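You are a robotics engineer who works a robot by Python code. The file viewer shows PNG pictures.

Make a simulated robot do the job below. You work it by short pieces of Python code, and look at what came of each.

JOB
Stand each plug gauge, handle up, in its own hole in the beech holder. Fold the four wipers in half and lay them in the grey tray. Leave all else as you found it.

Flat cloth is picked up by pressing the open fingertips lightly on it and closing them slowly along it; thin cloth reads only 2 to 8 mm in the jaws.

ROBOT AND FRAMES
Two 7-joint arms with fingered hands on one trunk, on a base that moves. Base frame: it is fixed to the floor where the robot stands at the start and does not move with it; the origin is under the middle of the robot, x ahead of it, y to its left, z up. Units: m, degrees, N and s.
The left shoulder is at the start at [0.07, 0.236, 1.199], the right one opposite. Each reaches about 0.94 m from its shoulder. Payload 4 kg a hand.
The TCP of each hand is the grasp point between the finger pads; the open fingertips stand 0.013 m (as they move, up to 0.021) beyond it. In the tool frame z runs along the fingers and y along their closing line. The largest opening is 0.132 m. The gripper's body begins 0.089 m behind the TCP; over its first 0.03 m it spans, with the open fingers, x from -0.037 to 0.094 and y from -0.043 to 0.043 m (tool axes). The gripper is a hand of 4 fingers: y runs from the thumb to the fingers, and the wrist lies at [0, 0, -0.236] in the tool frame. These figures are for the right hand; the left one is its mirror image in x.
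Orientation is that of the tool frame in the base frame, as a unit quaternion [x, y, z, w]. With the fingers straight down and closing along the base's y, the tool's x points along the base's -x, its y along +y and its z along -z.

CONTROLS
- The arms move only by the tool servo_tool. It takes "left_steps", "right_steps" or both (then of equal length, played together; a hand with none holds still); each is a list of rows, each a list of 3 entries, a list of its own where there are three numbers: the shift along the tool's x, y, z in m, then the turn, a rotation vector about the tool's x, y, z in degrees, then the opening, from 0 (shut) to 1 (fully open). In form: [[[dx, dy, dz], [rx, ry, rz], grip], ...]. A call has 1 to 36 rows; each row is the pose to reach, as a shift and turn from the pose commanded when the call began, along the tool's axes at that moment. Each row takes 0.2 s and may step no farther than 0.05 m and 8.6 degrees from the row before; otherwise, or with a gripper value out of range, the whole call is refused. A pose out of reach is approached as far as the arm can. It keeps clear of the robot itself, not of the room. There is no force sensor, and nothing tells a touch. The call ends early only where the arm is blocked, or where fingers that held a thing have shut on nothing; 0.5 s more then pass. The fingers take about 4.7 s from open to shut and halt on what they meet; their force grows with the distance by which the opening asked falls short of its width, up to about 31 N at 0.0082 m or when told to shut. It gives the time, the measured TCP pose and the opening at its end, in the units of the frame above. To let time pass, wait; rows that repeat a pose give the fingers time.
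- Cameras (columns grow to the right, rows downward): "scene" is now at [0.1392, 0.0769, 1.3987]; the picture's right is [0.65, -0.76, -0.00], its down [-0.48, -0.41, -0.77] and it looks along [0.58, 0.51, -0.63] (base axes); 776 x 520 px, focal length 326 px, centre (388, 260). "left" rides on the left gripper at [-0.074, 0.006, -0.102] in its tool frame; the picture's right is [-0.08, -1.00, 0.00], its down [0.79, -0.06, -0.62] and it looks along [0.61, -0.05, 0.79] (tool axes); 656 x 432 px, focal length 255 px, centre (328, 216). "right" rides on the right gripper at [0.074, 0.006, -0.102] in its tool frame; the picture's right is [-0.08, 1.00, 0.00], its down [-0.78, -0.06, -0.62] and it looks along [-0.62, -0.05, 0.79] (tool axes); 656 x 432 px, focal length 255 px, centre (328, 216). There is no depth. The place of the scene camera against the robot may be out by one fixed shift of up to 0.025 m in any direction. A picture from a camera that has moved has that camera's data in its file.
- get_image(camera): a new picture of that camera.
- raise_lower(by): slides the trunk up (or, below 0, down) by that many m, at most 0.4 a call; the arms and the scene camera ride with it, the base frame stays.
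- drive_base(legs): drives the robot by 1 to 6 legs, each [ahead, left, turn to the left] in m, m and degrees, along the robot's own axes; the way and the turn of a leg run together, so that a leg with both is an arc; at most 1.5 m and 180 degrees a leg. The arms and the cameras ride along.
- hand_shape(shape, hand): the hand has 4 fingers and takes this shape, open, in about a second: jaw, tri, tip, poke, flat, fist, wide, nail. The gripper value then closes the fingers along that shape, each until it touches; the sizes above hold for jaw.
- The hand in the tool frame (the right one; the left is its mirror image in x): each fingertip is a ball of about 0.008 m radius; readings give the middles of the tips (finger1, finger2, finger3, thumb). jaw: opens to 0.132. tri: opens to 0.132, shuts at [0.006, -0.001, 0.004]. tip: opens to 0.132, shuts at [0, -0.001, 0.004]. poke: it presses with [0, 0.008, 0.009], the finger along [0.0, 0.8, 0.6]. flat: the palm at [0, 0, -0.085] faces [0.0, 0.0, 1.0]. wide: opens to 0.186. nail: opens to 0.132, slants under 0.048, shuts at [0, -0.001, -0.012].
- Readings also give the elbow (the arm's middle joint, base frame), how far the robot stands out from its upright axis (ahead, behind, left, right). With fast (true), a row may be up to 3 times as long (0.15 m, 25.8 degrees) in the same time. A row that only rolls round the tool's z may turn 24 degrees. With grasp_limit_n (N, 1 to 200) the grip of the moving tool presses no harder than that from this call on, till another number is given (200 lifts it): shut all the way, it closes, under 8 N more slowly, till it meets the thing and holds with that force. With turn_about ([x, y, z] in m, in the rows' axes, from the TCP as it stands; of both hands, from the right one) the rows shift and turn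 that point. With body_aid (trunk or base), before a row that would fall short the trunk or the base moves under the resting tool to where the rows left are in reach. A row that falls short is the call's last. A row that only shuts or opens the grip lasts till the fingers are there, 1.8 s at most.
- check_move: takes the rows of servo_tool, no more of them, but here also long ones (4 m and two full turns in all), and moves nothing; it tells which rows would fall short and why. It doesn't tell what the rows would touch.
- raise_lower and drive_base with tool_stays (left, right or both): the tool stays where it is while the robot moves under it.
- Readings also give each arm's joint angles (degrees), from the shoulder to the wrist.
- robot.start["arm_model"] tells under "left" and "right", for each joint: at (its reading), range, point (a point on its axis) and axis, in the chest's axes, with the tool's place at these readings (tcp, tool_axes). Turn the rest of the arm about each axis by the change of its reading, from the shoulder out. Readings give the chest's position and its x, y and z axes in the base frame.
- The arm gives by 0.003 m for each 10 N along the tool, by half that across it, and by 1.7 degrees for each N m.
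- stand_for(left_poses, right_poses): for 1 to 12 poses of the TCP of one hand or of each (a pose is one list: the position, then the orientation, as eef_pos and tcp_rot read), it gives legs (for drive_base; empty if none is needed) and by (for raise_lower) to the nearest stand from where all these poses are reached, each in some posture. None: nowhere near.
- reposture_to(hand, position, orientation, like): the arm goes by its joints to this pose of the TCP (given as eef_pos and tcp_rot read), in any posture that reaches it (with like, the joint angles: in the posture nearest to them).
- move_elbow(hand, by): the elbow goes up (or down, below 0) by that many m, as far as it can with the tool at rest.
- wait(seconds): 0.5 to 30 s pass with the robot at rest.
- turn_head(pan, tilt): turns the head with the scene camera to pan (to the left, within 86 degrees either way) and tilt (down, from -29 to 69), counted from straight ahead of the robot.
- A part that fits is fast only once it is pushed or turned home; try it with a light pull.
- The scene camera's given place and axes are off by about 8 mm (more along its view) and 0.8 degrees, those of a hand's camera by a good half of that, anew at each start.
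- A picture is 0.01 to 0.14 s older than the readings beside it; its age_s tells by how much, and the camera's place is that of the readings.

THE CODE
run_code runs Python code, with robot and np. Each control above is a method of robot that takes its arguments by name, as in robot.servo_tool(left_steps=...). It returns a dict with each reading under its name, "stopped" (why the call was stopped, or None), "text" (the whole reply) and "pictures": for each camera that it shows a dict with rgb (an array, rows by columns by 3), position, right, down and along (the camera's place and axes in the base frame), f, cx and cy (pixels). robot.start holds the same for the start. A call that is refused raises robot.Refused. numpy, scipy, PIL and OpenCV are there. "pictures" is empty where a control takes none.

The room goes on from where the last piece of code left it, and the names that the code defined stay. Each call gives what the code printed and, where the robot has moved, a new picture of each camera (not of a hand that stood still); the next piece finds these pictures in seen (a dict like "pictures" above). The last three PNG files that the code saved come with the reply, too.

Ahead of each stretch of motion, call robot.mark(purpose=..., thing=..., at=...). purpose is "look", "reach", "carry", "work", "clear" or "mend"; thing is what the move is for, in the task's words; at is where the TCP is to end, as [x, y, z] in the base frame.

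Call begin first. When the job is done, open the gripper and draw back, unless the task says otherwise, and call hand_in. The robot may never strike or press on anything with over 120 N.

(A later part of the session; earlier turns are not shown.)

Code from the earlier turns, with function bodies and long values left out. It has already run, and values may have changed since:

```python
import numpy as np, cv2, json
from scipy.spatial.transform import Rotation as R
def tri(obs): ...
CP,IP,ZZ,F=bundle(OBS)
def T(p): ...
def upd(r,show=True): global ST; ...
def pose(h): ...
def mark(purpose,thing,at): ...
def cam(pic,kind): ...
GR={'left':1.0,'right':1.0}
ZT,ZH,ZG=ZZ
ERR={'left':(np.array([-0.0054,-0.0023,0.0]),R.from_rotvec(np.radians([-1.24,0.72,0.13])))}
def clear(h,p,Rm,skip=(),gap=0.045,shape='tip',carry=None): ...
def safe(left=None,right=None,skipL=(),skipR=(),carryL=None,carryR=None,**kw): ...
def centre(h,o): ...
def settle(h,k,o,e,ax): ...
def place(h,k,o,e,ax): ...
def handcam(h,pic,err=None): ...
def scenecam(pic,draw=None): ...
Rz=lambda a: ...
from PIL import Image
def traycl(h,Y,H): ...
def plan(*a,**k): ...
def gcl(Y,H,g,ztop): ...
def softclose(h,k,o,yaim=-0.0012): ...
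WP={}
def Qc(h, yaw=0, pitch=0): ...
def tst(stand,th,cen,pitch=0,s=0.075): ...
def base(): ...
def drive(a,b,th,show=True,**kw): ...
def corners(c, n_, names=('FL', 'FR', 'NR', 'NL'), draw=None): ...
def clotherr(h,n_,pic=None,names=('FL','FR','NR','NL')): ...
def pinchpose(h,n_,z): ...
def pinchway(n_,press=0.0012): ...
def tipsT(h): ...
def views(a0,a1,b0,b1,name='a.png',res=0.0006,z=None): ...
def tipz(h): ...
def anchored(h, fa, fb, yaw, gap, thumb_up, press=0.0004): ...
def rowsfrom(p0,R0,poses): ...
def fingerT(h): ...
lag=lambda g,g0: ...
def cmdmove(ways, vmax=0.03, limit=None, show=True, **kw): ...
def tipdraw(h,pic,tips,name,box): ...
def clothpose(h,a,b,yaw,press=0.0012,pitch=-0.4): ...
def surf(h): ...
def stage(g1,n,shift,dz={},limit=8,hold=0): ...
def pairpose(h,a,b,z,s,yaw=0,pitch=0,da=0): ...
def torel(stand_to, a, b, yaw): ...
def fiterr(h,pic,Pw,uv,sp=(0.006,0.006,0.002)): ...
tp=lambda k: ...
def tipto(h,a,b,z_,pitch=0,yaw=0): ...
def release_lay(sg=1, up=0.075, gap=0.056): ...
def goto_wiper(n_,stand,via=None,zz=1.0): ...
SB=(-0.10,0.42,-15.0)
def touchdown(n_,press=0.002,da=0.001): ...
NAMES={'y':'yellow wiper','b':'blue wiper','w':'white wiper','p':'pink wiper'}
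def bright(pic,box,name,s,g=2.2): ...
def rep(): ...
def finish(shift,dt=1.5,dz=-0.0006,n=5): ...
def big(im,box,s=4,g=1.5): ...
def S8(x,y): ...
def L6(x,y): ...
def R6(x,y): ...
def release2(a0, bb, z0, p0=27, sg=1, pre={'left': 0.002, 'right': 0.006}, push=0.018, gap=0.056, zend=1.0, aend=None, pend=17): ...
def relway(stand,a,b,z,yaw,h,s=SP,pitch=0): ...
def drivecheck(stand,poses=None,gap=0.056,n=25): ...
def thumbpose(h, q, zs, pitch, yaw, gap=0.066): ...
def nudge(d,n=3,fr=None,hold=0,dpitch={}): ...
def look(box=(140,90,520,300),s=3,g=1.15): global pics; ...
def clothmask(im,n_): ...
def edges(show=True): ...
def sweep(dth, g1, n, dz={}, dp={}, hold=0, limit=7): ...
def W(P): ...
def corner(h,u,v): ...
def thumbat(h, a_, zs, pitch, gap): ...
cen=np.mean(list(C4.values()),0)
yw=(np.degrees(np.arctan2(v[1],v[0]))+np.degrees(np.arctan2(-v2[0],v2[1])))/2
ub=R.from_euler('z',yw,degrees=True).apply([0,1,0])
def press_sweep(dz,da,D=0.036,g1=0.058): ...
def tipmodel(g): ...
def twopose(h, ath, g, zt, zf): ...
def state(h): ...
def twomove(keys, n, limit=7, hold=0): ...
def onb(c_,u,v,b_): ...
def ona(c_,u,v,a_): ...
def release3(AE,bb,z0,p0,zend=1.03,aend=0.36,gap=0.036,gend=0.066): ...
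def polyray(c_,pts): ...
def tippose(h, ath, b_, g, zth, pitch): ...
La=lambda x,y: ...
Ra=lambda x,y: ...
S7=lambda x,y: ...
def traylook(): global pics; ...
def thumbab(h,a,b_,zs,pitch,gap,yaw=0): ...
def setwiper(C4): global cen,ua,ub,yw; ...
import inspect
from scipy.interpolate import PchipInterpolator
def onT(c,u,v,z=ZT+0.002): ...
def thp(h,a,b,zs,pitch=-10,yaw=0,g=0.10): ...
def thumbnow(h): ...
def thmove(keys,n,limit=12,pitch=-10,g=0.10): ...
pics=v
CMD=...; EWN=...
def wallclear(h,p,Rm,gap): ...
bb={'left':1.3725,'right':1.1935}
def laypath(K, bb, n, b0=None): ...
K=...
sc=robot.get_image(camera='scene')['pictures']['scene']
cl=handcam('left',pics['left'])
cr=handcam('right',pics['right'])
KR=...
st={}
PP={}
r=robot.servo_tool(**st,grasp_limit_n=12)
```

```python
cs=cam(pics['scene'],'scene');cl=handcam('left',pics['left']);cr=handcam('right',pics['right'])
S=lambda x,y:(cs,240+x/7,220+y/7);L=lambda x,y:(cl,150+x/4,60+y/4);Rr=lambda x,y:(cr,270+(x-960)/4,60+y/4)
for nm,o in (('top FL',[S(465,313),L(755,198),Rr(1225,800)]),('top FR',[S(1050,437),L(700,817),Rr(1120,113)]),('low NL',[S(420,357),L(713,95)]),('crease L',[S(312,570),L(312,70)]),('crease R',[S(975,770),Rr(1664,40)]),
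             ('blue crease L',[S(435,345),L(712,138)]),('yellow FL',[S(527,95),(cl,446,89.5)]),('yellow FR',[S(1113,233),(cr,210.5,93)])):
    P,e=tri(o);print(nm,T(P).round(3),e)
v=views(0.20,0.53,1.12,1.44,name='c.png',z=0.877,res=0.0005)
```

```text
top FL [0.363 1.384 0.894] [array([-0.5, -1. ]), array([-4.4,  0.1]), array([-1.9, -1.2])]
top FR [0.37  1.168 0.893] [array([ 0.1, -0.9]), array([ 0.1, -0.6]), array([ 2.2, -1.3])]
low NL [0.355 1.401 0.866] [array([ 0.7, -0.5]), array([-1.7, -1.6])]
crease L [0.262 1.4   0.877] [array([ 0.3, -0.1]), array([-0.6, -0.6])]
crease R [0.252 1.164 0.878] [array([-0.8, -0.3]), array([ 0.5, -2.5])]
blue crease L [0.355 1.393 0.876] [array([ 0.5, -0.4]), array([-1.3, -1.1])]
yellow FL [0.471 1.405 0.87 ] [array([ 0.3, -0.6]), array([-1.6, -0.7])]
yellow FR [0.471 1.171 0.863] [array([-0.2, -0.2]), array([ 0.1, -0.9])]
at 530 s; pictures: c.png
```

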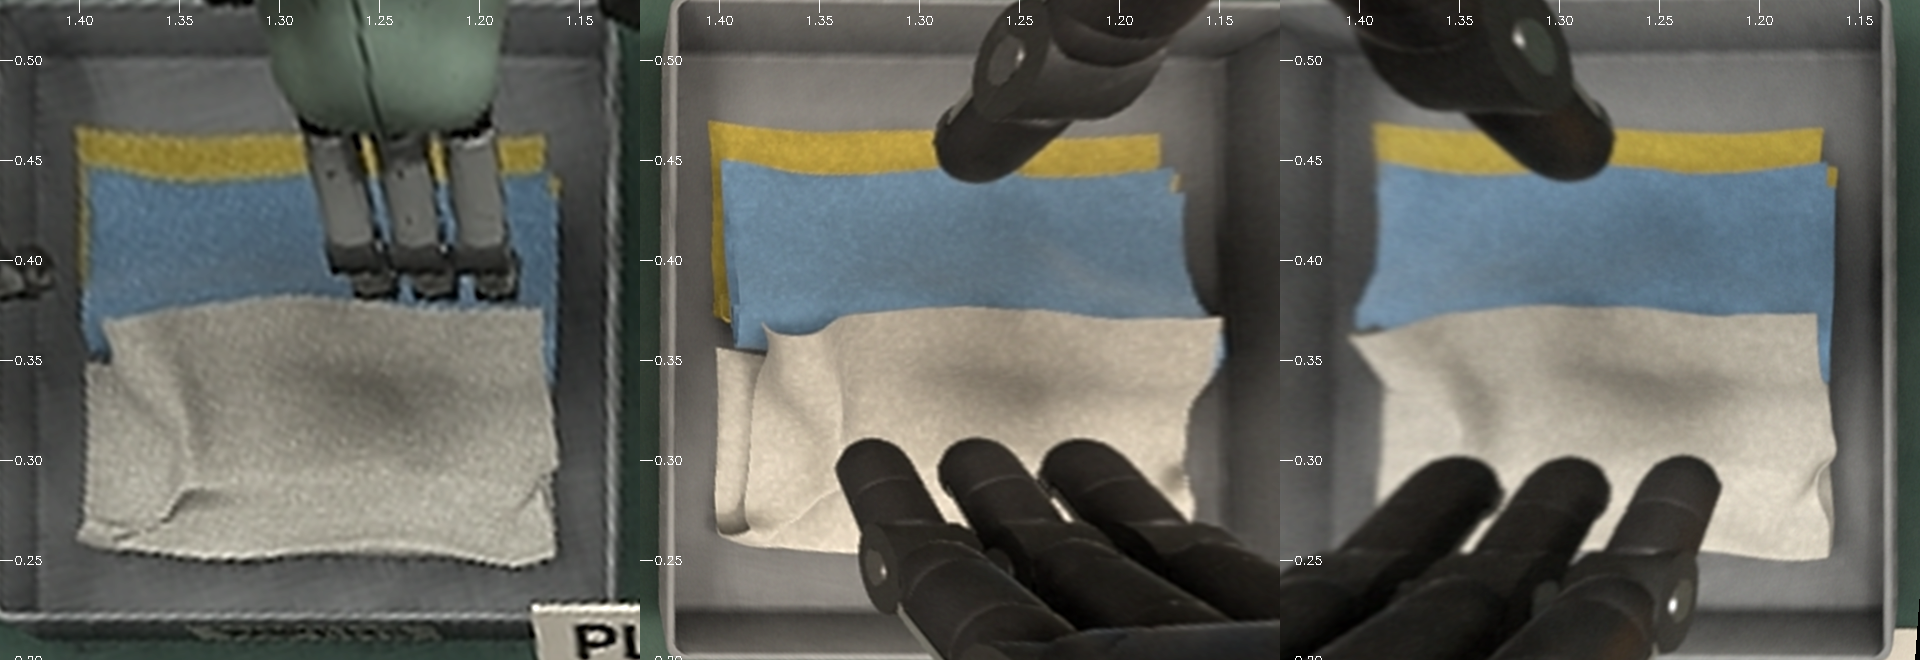

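```python
print('start of base',T([0,0,0]),SB,WP['p'])
SPK=(-0.185,0.42,-15)
drivecheck(SPK)
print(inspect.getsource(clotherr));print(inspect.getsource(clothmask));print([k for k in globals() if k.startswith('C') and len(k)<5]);print(ST['stands out'])
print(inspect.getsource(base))
```

```text
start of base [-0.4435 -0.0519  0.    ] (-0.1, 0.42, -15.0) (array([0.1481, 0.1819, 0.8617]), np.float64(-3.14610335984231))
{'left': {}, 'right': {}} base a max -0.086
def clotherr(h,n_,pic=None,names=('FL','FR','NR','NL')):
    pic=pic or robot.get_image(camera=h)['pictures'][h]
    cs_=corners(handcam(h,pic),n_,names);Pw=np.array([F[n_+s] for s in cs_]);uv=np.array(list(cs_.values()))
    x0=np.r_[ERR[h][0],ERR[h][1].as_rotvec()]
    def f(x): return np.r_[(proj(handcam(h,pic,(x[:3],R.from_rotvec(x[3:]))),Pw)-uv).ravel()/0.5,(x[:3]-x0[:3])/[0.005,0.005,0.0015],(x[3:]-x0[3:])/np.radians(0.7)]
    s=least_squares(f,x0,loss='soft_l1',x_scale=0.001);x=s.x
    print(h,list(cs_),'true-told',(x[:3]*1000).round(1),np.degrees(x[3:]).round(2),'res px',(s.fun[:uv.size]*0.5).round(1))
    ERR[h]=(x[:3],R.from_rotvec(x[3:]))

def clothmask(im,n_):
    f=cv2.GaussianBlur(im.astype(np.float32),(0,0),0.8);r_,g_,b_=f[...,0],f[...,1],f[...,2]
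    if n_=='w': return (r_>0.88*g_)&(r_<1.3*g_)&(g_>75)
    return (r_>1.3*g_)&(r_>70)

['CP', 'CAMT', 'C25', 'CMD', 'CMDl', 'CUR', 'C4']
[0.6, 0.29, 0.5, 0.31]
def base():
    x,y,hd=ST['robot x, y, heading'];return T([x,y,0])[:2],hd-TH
at 530 s; pictures: none, as the robot has not moved
```

```python
SPK=(-0.225,0.42,-15);drivecheck(SPK)
CUR='p';mark('reach',NAMES['p'],np.array([0.148,0.274,0.90]))
r=drive(*SPK);CMD={h:pose(h) for h in ('left','right')};ERR.update(EWN)
pics={k:robot.get_image(camera=k)['pictures'][k] for k in ('scene','left','right')}
```

```text
{'left': {}, 'right': {}} base a max -0.093
t 534.4 stopped None base [-0.2325  0.4225] -16.01 chest z 1.4491
  left [0.3328 0.4718 1.036 ] yaw,tilts [-120.5   -1.6    0. ] gap 0.0552 elbow [0.235 0.719 1.463] [95.2, 35.8, -115.7, 98.9, -66.5, -1.1, -42.3]
  right [0.2335 0.3046 1.0356] yaw,tilts [58.7 -0.8  0.7] gap 0.0547 elbow [0.103 0.07  1.457] [93.3, 6.4, -112.5, 93.1, -66.7, 1.3, 11.9]
at 534 s; pictures: scene, right, left
```

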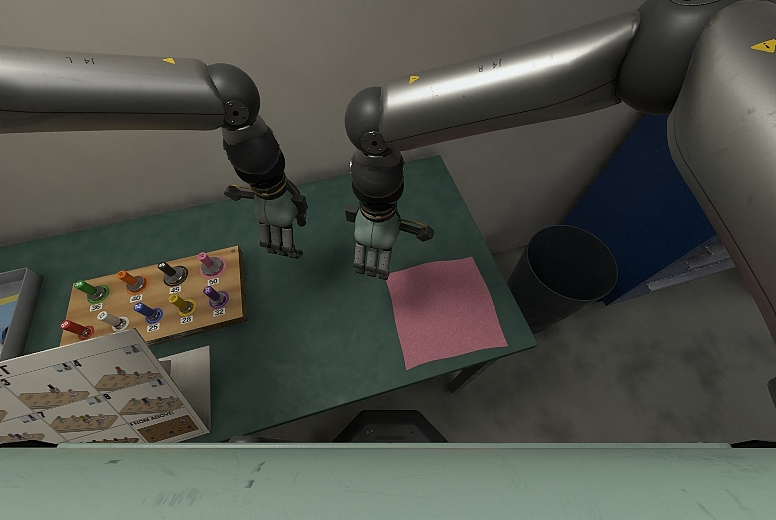

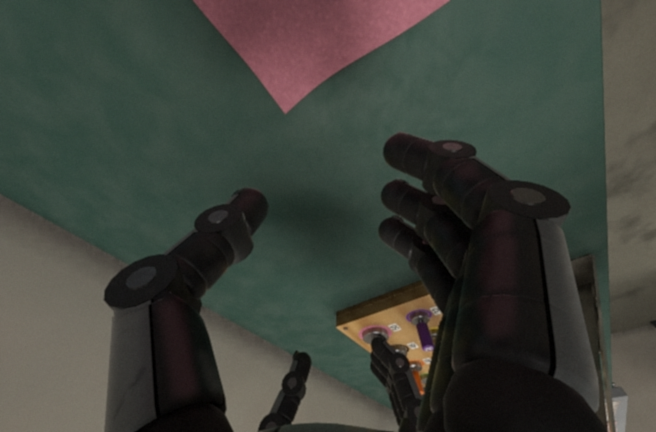

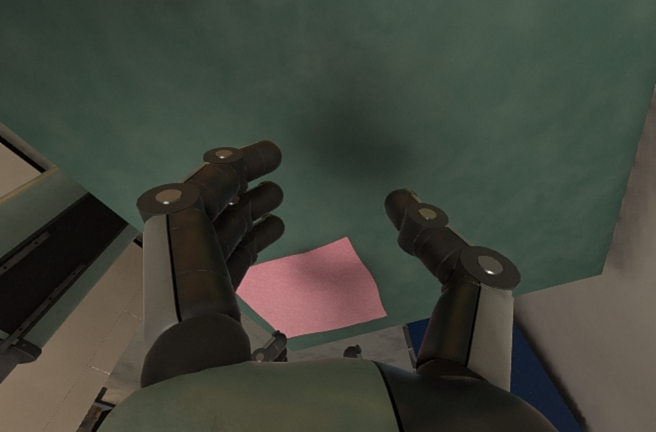

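```python
cs=cam(pics['scene'],'scene')
for k,(u,v_) in dict(FL=(389,272),FR=(472,257),NR=(507,346),NL=(407,369)).items(): print(k,onT(cs,u,v_,ZT+0.001),T(F['p'+k]).round(4))
setwiper({k:T(F['p'+k]) for k in ('FL','FR','NR','NL')})
print(ERR['left'][0],ERR['right'][0])
ways={}
for h in ('left','right'):
    pe,Re,_=twopose(h,0.037,0.054,862+22,864+22)
    p0,R0=CMD[h];pm=pe+(p0-pe)*0.3;pm[2]=pe[2]+0.075
    ways[h]=[(pm,R.from_rotvec((Re*R0.inv()).as_rotvec()*0.75)*R0,0.054/.132),(pe,Re,0.054/.132)]
print(safe(**ways))
v=views(0.0,0.30,0.03,0.33,name='c.png')
```

```text
FL [0.2749 0.2777 0.8628] [0.2756 0.2945 0.8618]
FR [0.2575 0.0557 0.8628] [0.2624 0.0547 0.8619]
NR [0.0185 0.0724 0.8628] [0.0206 0.0698 0.8619]
NL [0.0326 0.3058 0.8628] [0.0337 0.3088 0.8614]
{'FL': array([0.2756, 0.2945, 0.8618]), 'FR': array([0.2624, 0.0547, 0.8619]), 'NR': array([0.0206, 0.0698, 0.8619]), 'NL': array([0.0337, 0.3088, 0.8614])} [0.1481 0.1819 0.8617] -3.313206811857979
[-0.005  -0.0016  0.0004] [ 0.0001  0.0047 -0.0009]
rows 9 every row is in reach {'left': {}, 'right': {}} hands 94.0
True
at 534 s; pictures: scene, c.png
```

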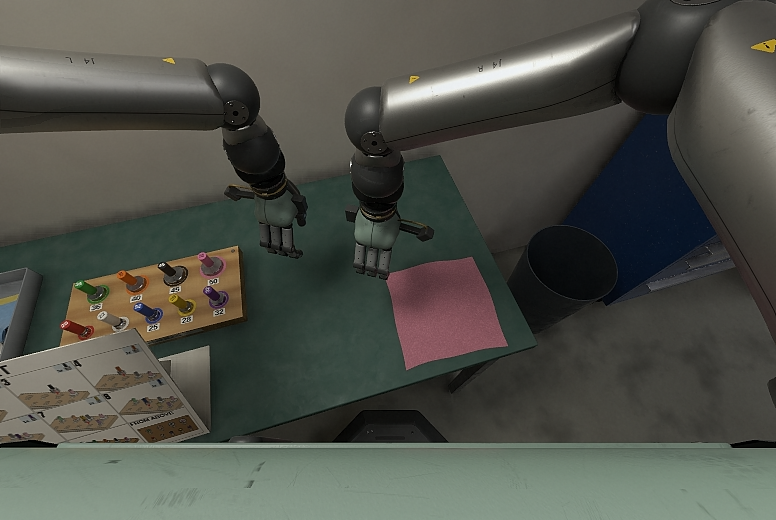

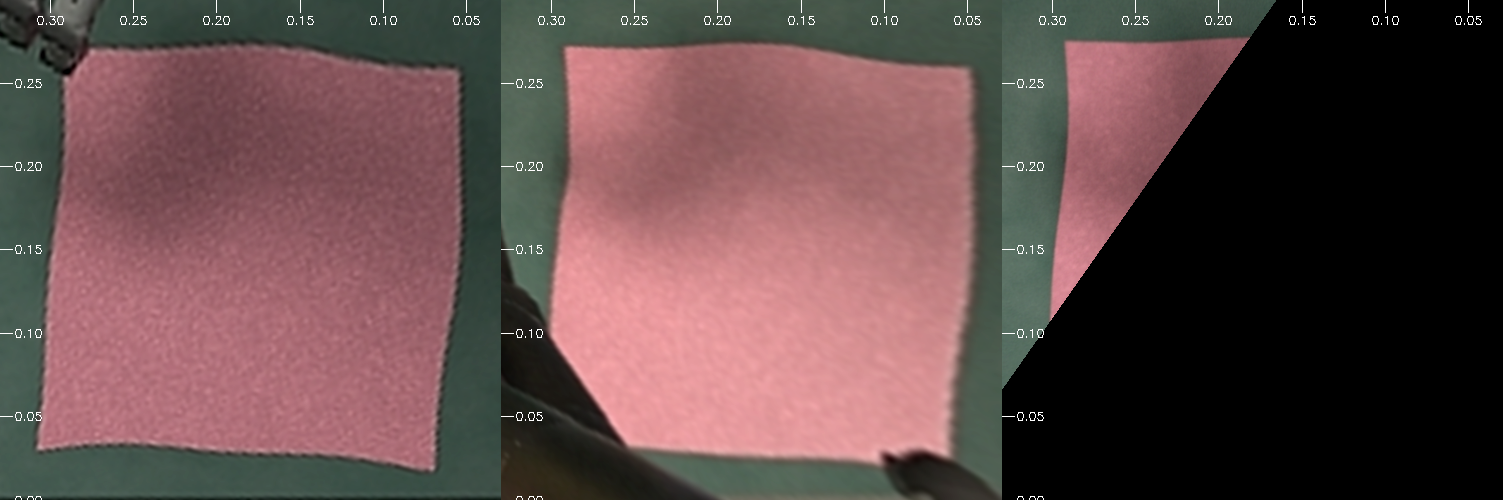

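```python
cen=cen-ub*0.003;WP['p']=(cen,yw)
ways={}
for h in ('left','right'):
    pe,Re,_=twopose(h,0.037,0.054,862+20,864+20)
    p0,R0=CMD[h];pm=pe+(p0-pe)*0.3;pm[2]=pe[2]+0.075
    ways[h]=[(pm,R.from_rotvec((Re*R0.inv()).as_rotvec()*0.75)*R0,0.054/.132),(pe,Re,0.054/.132)]
mark('reach',NAMES['p'],ways['left'][-1][0])
r=cmdmove(ways,vmax=0.036,limit=12);rep()
look();print({h:(ERR[h][0].round(4),np.degrees(ERR[h][1].as_rotvec()).round(2)) for h in ERR})
edges()
```

```text
t 537.6 stopped None base [-0.2325  0.4225] -16.01 chest z 1.4493
  left [0.1585 0.2713 0.8963] yaw,tilts [-93.6  -0.1   1.1] gap 0.0541 elbow [0.209 0.516 1.333] [72.4, 1.1, -112.7, 82.8, -66.0, -14.8, 4.4]
  right [0.144  0.0823 0.8968] yaw,tilts [86.4  1.8  0.6] gap 0.0539 elbow [ 0.001 -0.08   1.39 ] [81.9, 35.7, -124.7, 96.8, -52.1, -9.4, -42.8]
left [-0.3 -1.   0.3] [ 0.17  0.07 -0.07] [884.6 883.8 883.8 882. ] [[-0.0222, 0.0347, 0.0047], [-0.0001, 0.0352, 0.0055], [0.0233, 0.0359, 0.0054], [0.0009, -0.0366, 0.004]]
right [ 0.9 -0.1  0.8] [ 0.11  0.03 -0.05] [883.3 884.3 883.7 882.4] [[0.0222, 0.0359, 0.0064], [-0.0005, 0.0339, 0.0054], [-0.023, 0.0354, 0.0061], [0.0001, -0.0368, 0.0041]]
{'left': (array([-0.005 , -0.0016,  0.0004]), array([-0.89,  1.34,  0.26])), 'right': (array([ 0.0001,  0.0047, -0.0009]), array([-0.41, -0.63,  0.27]))}
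left near -118 far 122  take-up 1 | finger -35 thumb 37 | far-thumb 85 [[-117. -118. -119.]
 [ 123.  122.  122.]]
right near -122 far 119  take-up 0 | finger -33 thumb 38 | far-thumb 80 [[-121. -122. -122.]
 [ 119.  119.  119.]]
at 538 s; pictures: scene, right, left, a.png
```

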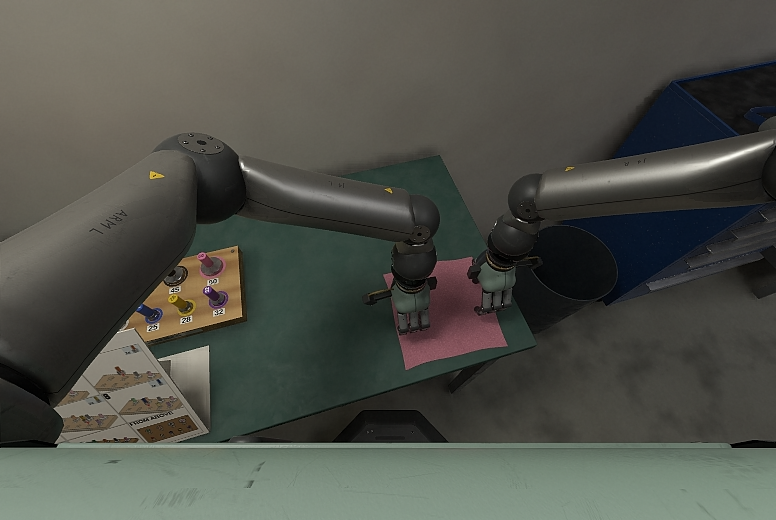

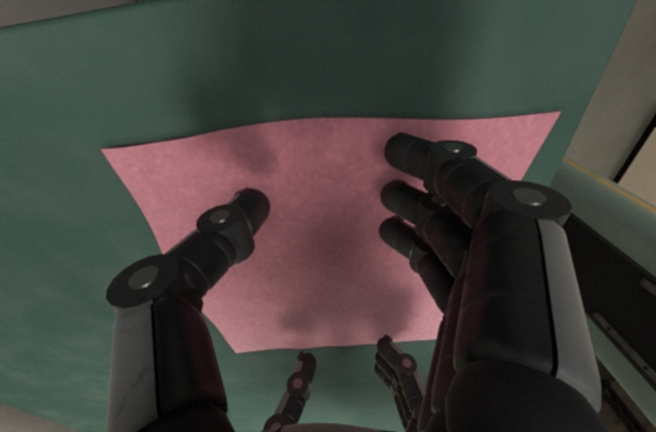

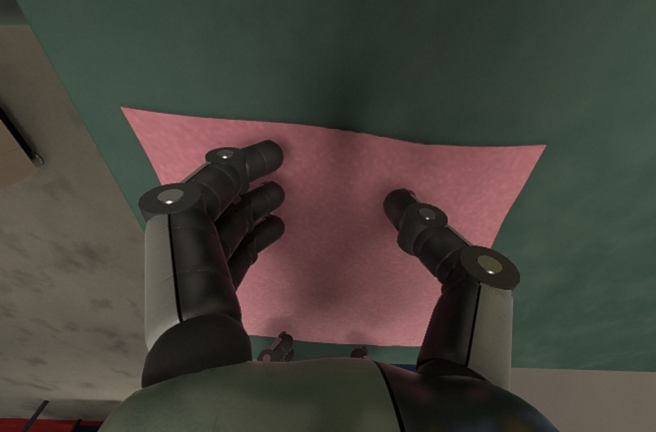

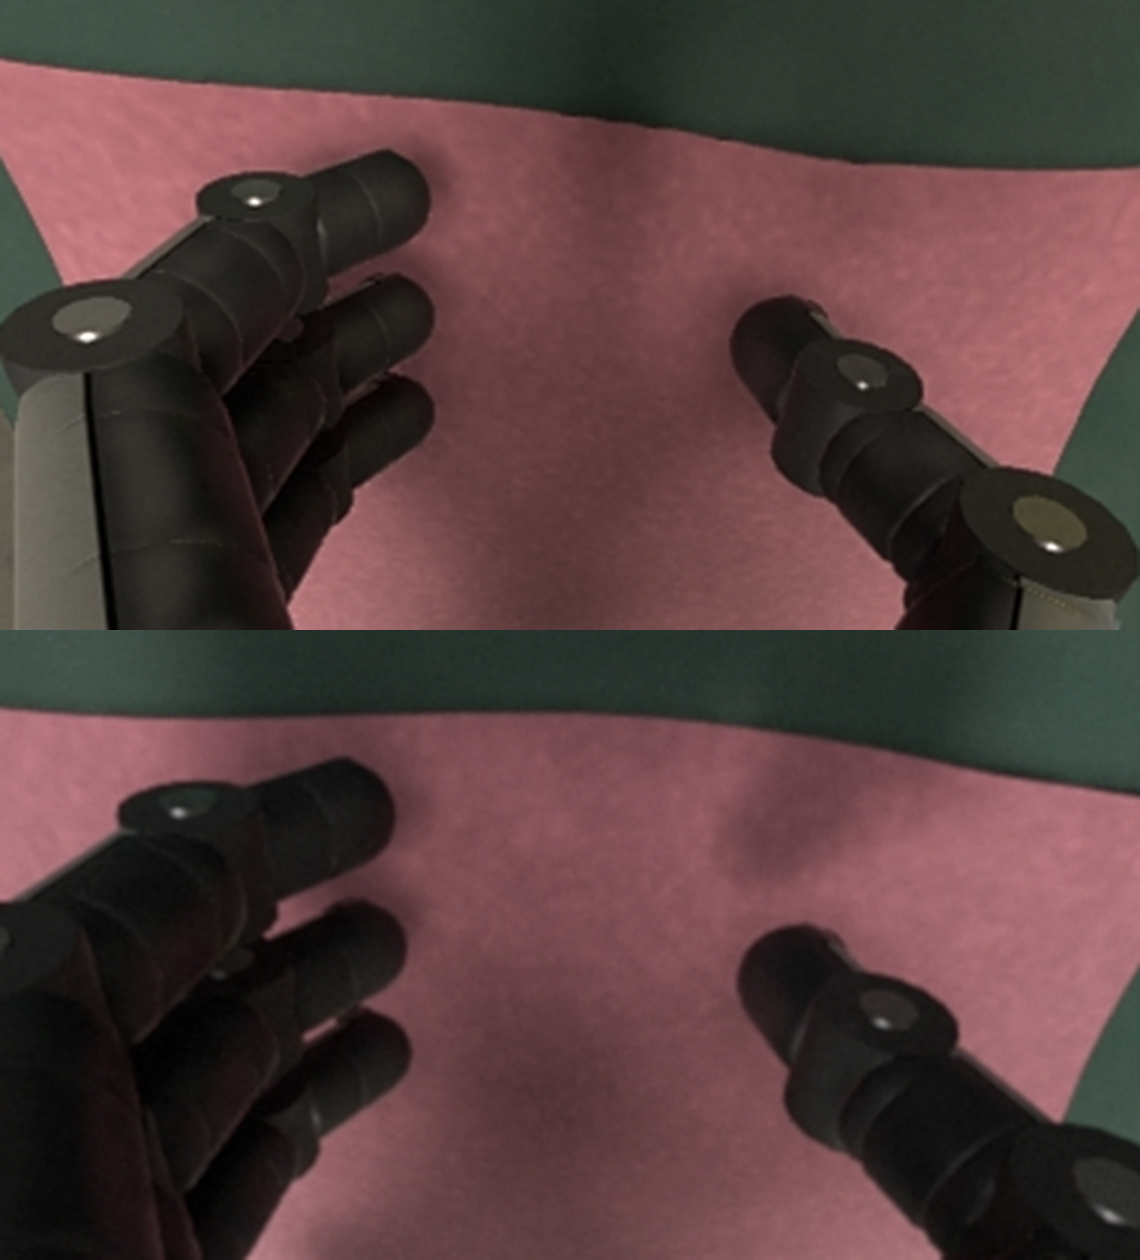

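```python
E0=dict(ERR)
clotherr('left','p',pics['left'],names=('FL','NL'));clotherr('right','p',pics['right'],names=('FR','NR','FL'))
edges();print(fingerT('left'),fingerT('right'))
```

```text
left ['FL', 'NL'] true-told [-5.3 -0.6 -0.4] [-0.96  1.41  0.34] res px [-0. -0.  0. -0.]
right ['FL', 'FR', 'NR'] true-told [ 2.6  4.2 -2.1] [-0.48 -0.6   0.01] res px [ 0. -0.  0. -0. -0.  0.]
left near -118 far 121  take-up 2 | finger -35 thumb 36 | far-thumb 85 [[-117. -118. -118.]
 [ 121.  121.  121.]]
right near -118 far 120  take-up 2 | finger -30 thumb 41 | far-thumb 79 [[-118. -118. -119.]
 [ 120.  120.  120.]]
[[0.1197 0.2949 0.892 ]
 [0.118  0.2729 0.8912]
 [0.1159 0.2496 0.8912]
 [0.1896 0.2677 0.891 ]] [[0.1093 0.0666 0.8891]
 [0.1127 0.0891 0.8901]
 [0.1126 0.1117 0.8894]
 [0.1832 0.0841 0.8899]]
at 538 s; pictures: none, as the robot has not moved
```

```python
OFF={'left':np.array([0,0,0.0003]),'right':np.array([0,0,0.0008])}
ZZ={'left':(862.9,864.9),'right':(862.5,864.3)}
mark('reach',NAMES['p'],twopose('left',0.037,0.054,*ZZ['left'])[0])
st={}
for h in ('left','right'):
    P=[twopose(h,0.037,0.054,ZZ[h][0]+d,ZZ[h][1]+d) for d in (12,6,2.5,0.8,0,0)]
    st[h+'_steps']=rowsfrom(*CMD[h],P);CMD[h]=P[-1][:2];GR[h]=P[-1][2]
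r=robot.servo_tool(**st,grasp_limit_n=12);upd(r,False);print(r['stopped']);rep();print([ST[h+'_finger_gap'] for h in ('left','right')])
look();edges()
```

```text
None
left [ 0.2 -0.8  0.5] [0.09 0.13 0.02] [865.4 864.6 864.7 862.8] [[-0.0222, 0.0347, 0.0047], [-0.0001, 0.0352, 0.0055], [0.0233, 0.0359, 0.0054], [0.0009, -0.0366, 0.004]]
right [ 0.5 -0.3  1.2] [ 0.02 -0.1  -0.06] [863.2 864.1 863.5 863.6] [[0.0222, 0.0359, 0.0064], [-0.0005, 0.0339, 0.0054], [-0.023, 0.0354, 0.0061], [0.0008, -0.0353, 0.0031]]
[0.0541, 0.0539]
left near -117 far 121  take-up 2 | finger -34 thumb 37 | far-thumb 84 [[-116. -117. -118.]
 [ 121.  121.  121.]]
right near -118 far 120  take-up 3 | finger -33 thumb 36 | far-thumb 84 [[-117. -118. -118.]
 [ 120.  120.  120.]]
at 540 s; pictures: scene, right, left, a.png
```

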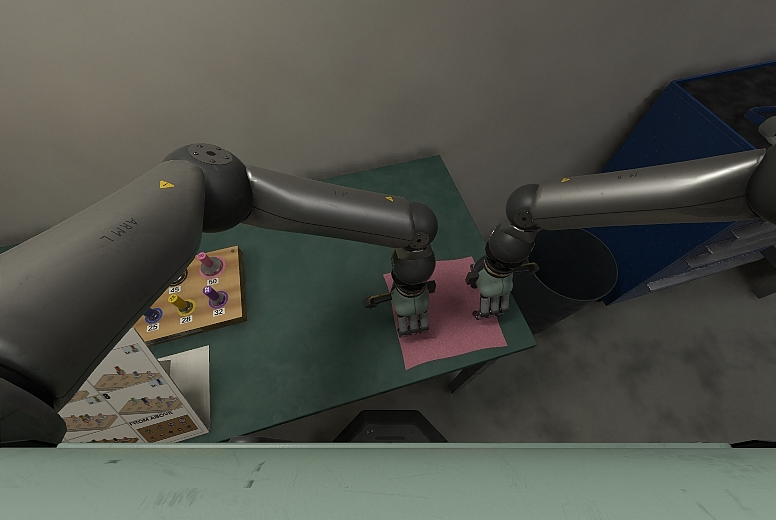

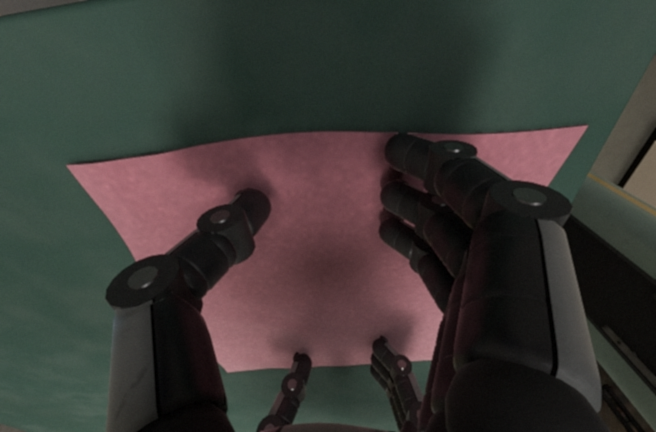

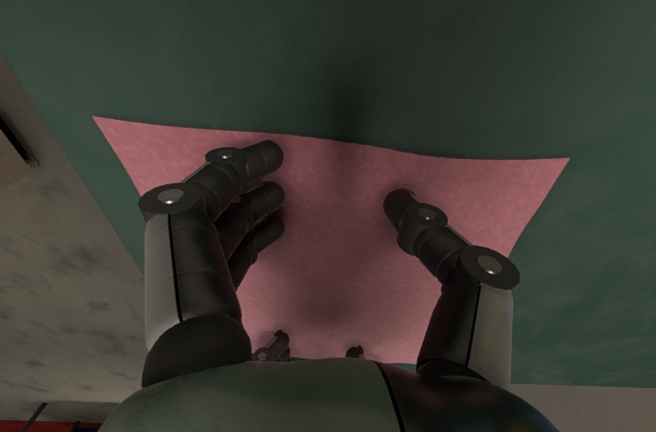

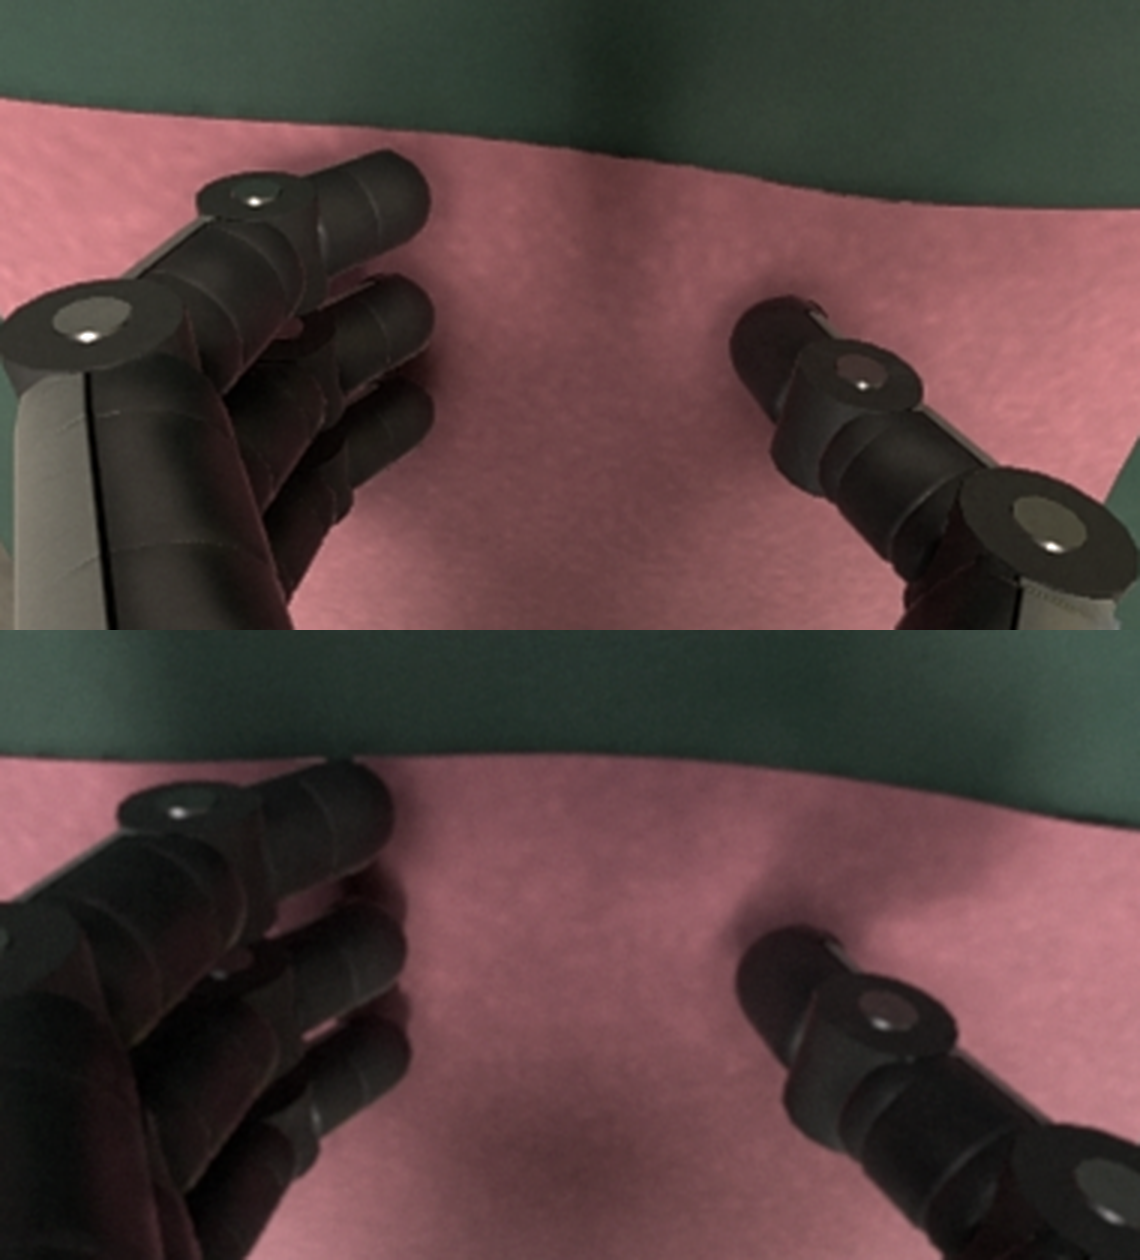

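```python
ZZ={'left':(861.9,864.0),'right':(862.1,863.7)}
mark('work',NAMES['p'],twopose('left',0.024,0.041,*ZZ['left'])[0])
r=twomove({h:[(0.037,0.054,*ZZ[h]),(0.025,0.042,ZZ[h][0]-0.1,ZZ[h][1])] for h in ZZ},[2,5],limit=12)
look();edges()
```

```text
left [-1.1 -0.2  1.4] [ 0.18 -0.16  0.  ] [864.3 864.6 864.5 863.4] [[-0.0227, 0.0282, 0.0055], [0.0003, 0.0291, 0.0051], [0.0239, 0.0291, 0.0052], [-0.0002, -0.0269, 0.0028]]
right [-1.   0.7  1.7] [ 0.13 -0.07 -0.07] [864.1 864.  863.7 863.2] [[0.0226, 0.0291, 0.0051], [-0.0004, 0.029, 0.0052], [-0.0222, 0.0292, 0.0056], [-0.0001, -0.0274, 0.0029]]
[0.0397, 0.0402]
left near -117 far 112  take-up 12 | finger -36 thumb 20 | far-thumb 91 [[-116. -117. -118.]
 [ 112.  112.  112.]]
right near -116 far 116  take-up 9 | finger -36 thumb 21 | far-thumb 95 [[-115. -116. -116.]
 [ 116.  116.  116.]]
at 541 s; pictures: scene, right, left, a.png
```

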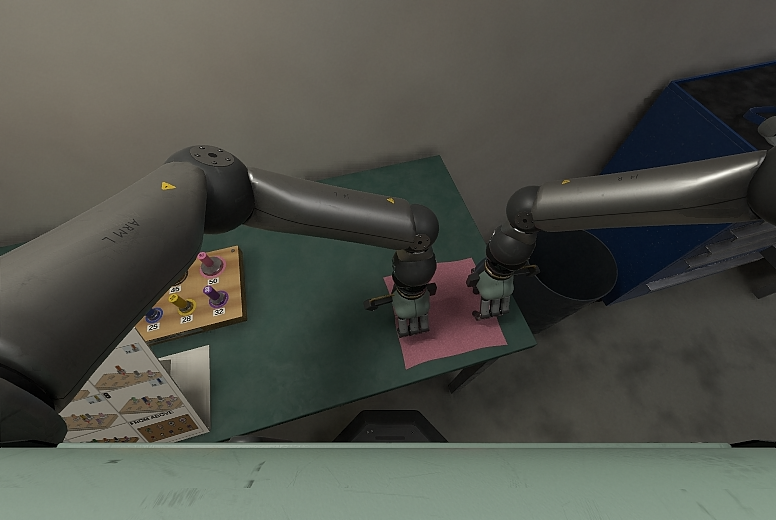

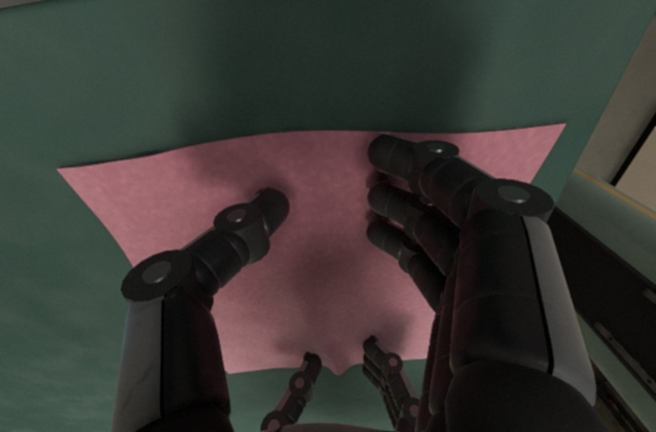

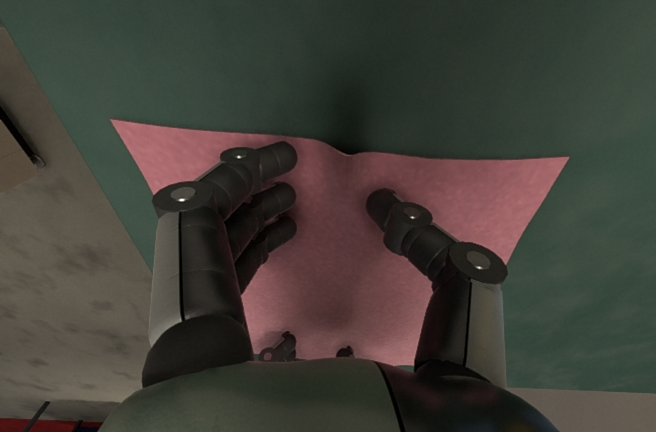

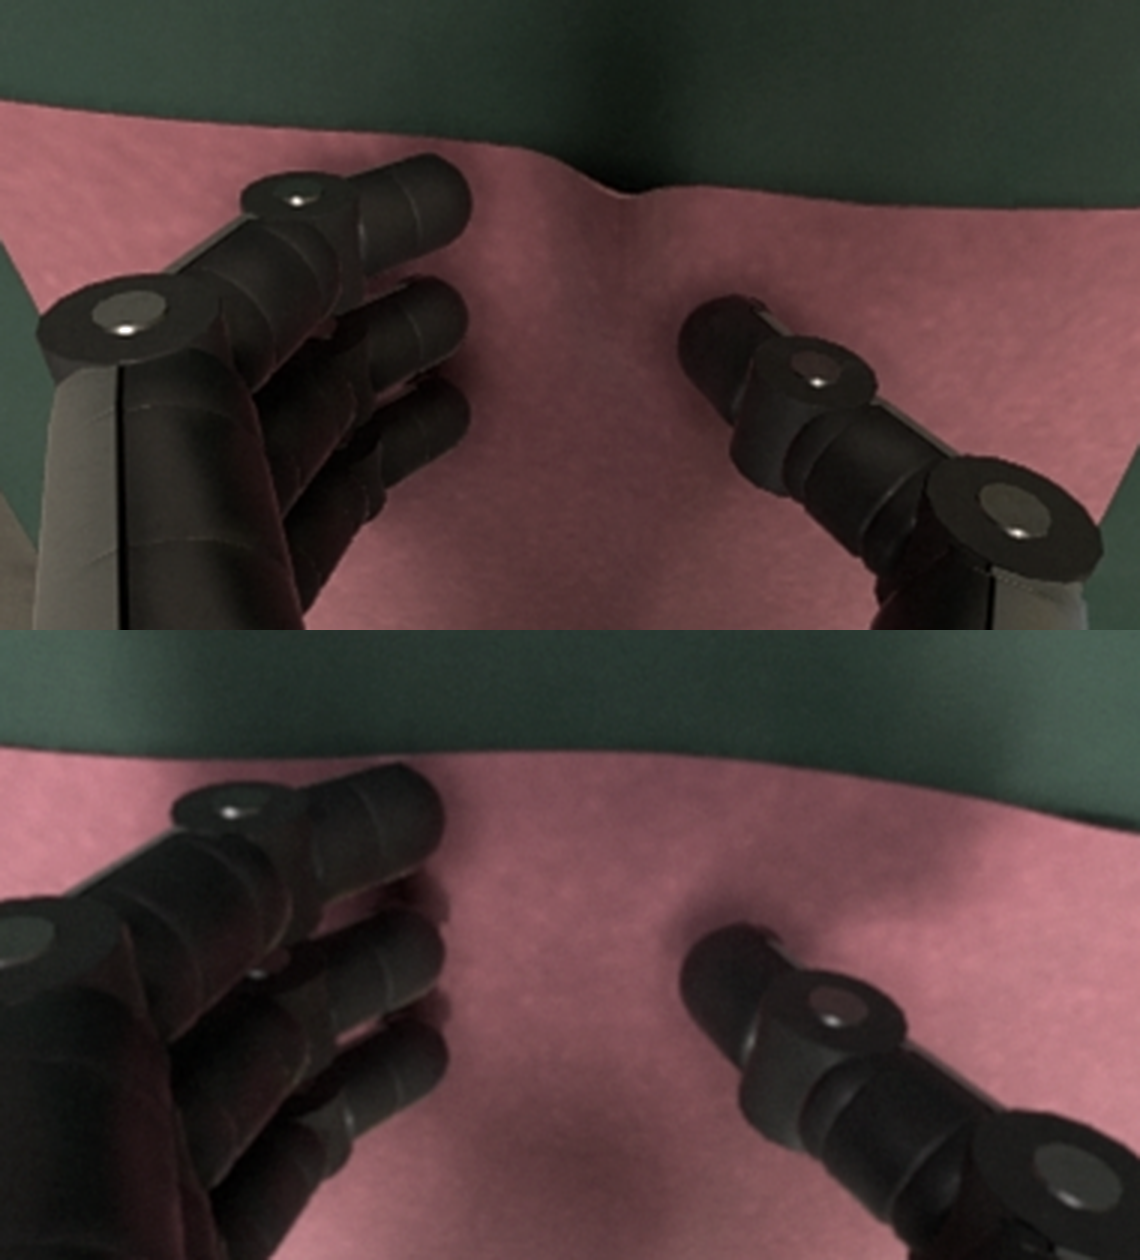

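```python
ZZ={'left':(861.6,864.0),'right':(861.6,863.7)}
r=twomove({h:[(0.015,0.031,*ZZ[h])] for h in ZZ},[4],limit=12)
look();edges()
```

```text
left [ 2.2 -0.4  2.1] [-0.21 -0.4  -0.  ] [865.1 864.6 864.8 863.7] [[-0.0235, 0.0229, 0.0049], [0.0, 0.0223, 0.0054], [0.0234, 0.0236, 0.0054], [-0.0006, -0.0254, 0.0024]]
right [4.1 0.5 2.4] [ 0.12 -0.57 -0.24] [864.5 865.9 864.3 862.8] [[0.0234, 0.023, 0.005], [0.0004, 0.0237, 0.0037], [-0.0225, 0.0226, 0.0053], [-0.0003, -0.0248, 0.0033]]
[0.0342, 0.0342]
left near -117 far 110  take-up 14 | finger -30 thumb 18 | far-thumb 92 [[-116. -117. -118.]
 [ 111.  110.  110.]]
right near -115 far 116  take-up 10 | finger -30 thumb 19 | far-thumb 97 [[-115. -115. -116.]
 [ 115.  116.  116.]]
at 543 s; pictures: scene, right, left, a.png
```

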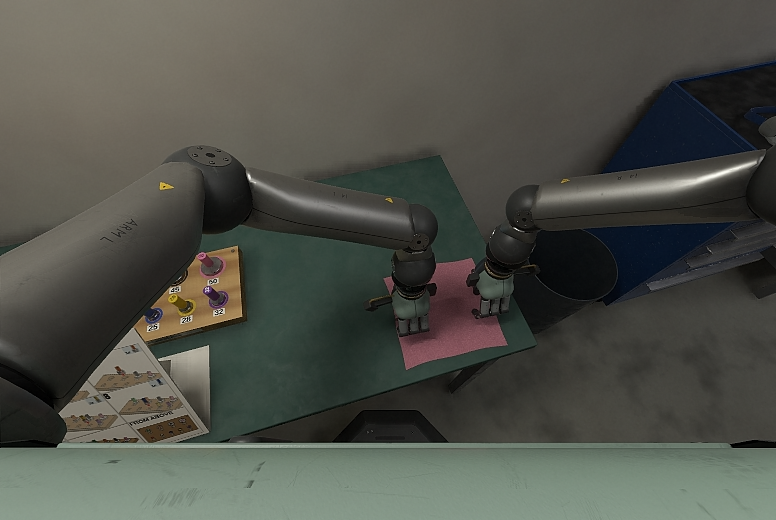

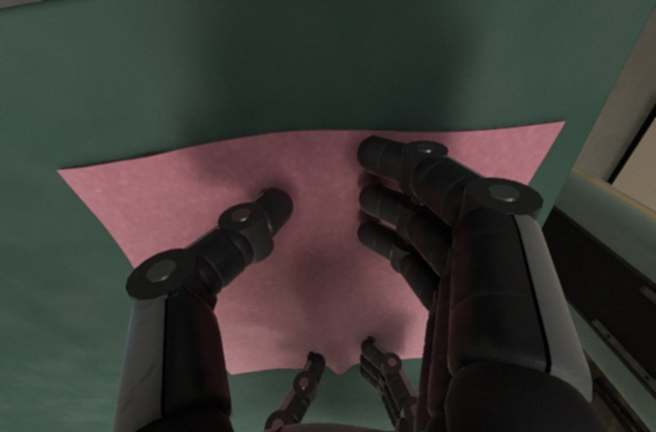

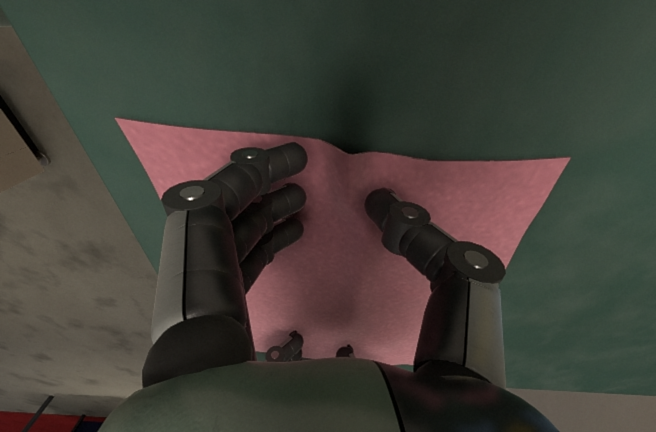

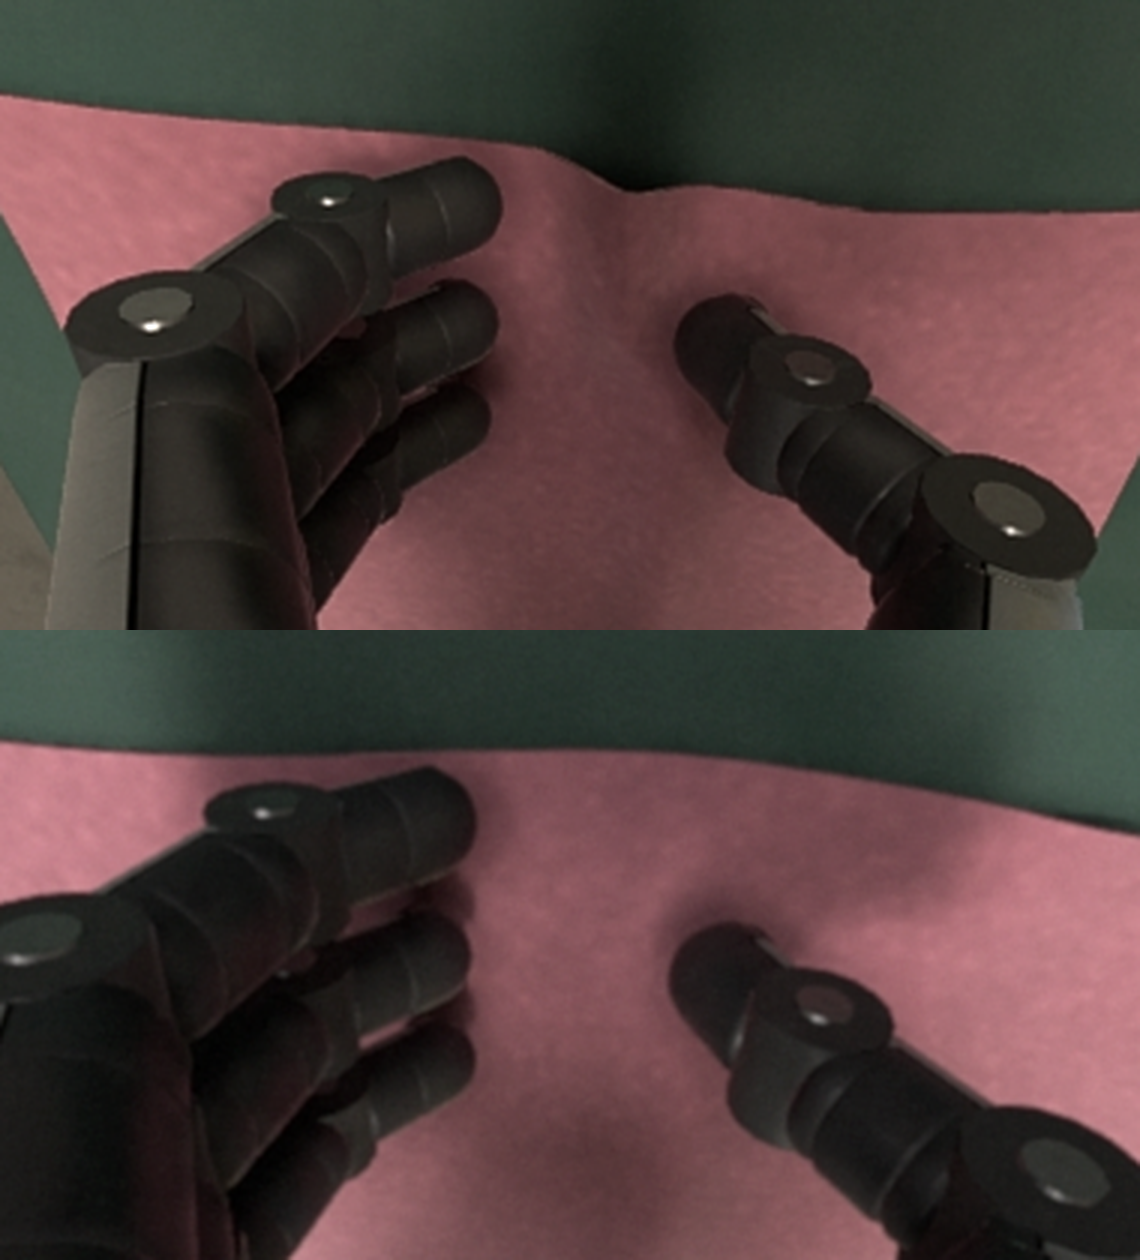

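```python
mark('mend',NAMES['p'],twopose('left',0.03,0.048,862.8,863.9)[0])
r=twomove({'left':[(0.019,0.035,866,868),(0.030,0.049,866.5,868),(0.030,0.049,863.6,864.8),(0.030,0.049,862.8,863.9)],
           'right':[(0.020,0.035,866,868),(0.035,0.053,866.5,868),(0.035,0.053,863.4,864.2),(0.035,0.053,862.6,863.3)]},[2,4,2,1],limit=12,hold=1)
look();edges()
```

```text
left [-0.1 -0.3  1.1] [-0.17  0.13  0.02] [864.7 865.6 864.4 863.6] [[-0.0233, 0.0327, 0.0049], [0.0, 0.0322, 0.004], [0.0232, 0.0317, 0.0053], [0.0, -0.0348, 0.0034]]
right [0.3 0.1 1.4] [-0.02 -0.06 -0.06] [863.6 864.3 864.2 863.2] [[0.0227, 0.0345, 0.0052], [-0.0009, 0.0335, 0.0045], [-0.0225, 0.0344, 0.0045], [-0.0004, -0.0358, 0.0037]]
[0.0474, 0.0526]
left near -117 far 111  take-up 13 | finger -36 thumb 31 | far-thumb 80 [[-116. -117. -117.]
 [ 111.  111.  111.]]
right near -116 far 116  take-up 9 | finger -34 thumb 35 | far-thumb 81 [[-115. -116. -116.]
 [ 116.  116.  117.]]
at 545 s; pictures: scene, right, left, a.png
```

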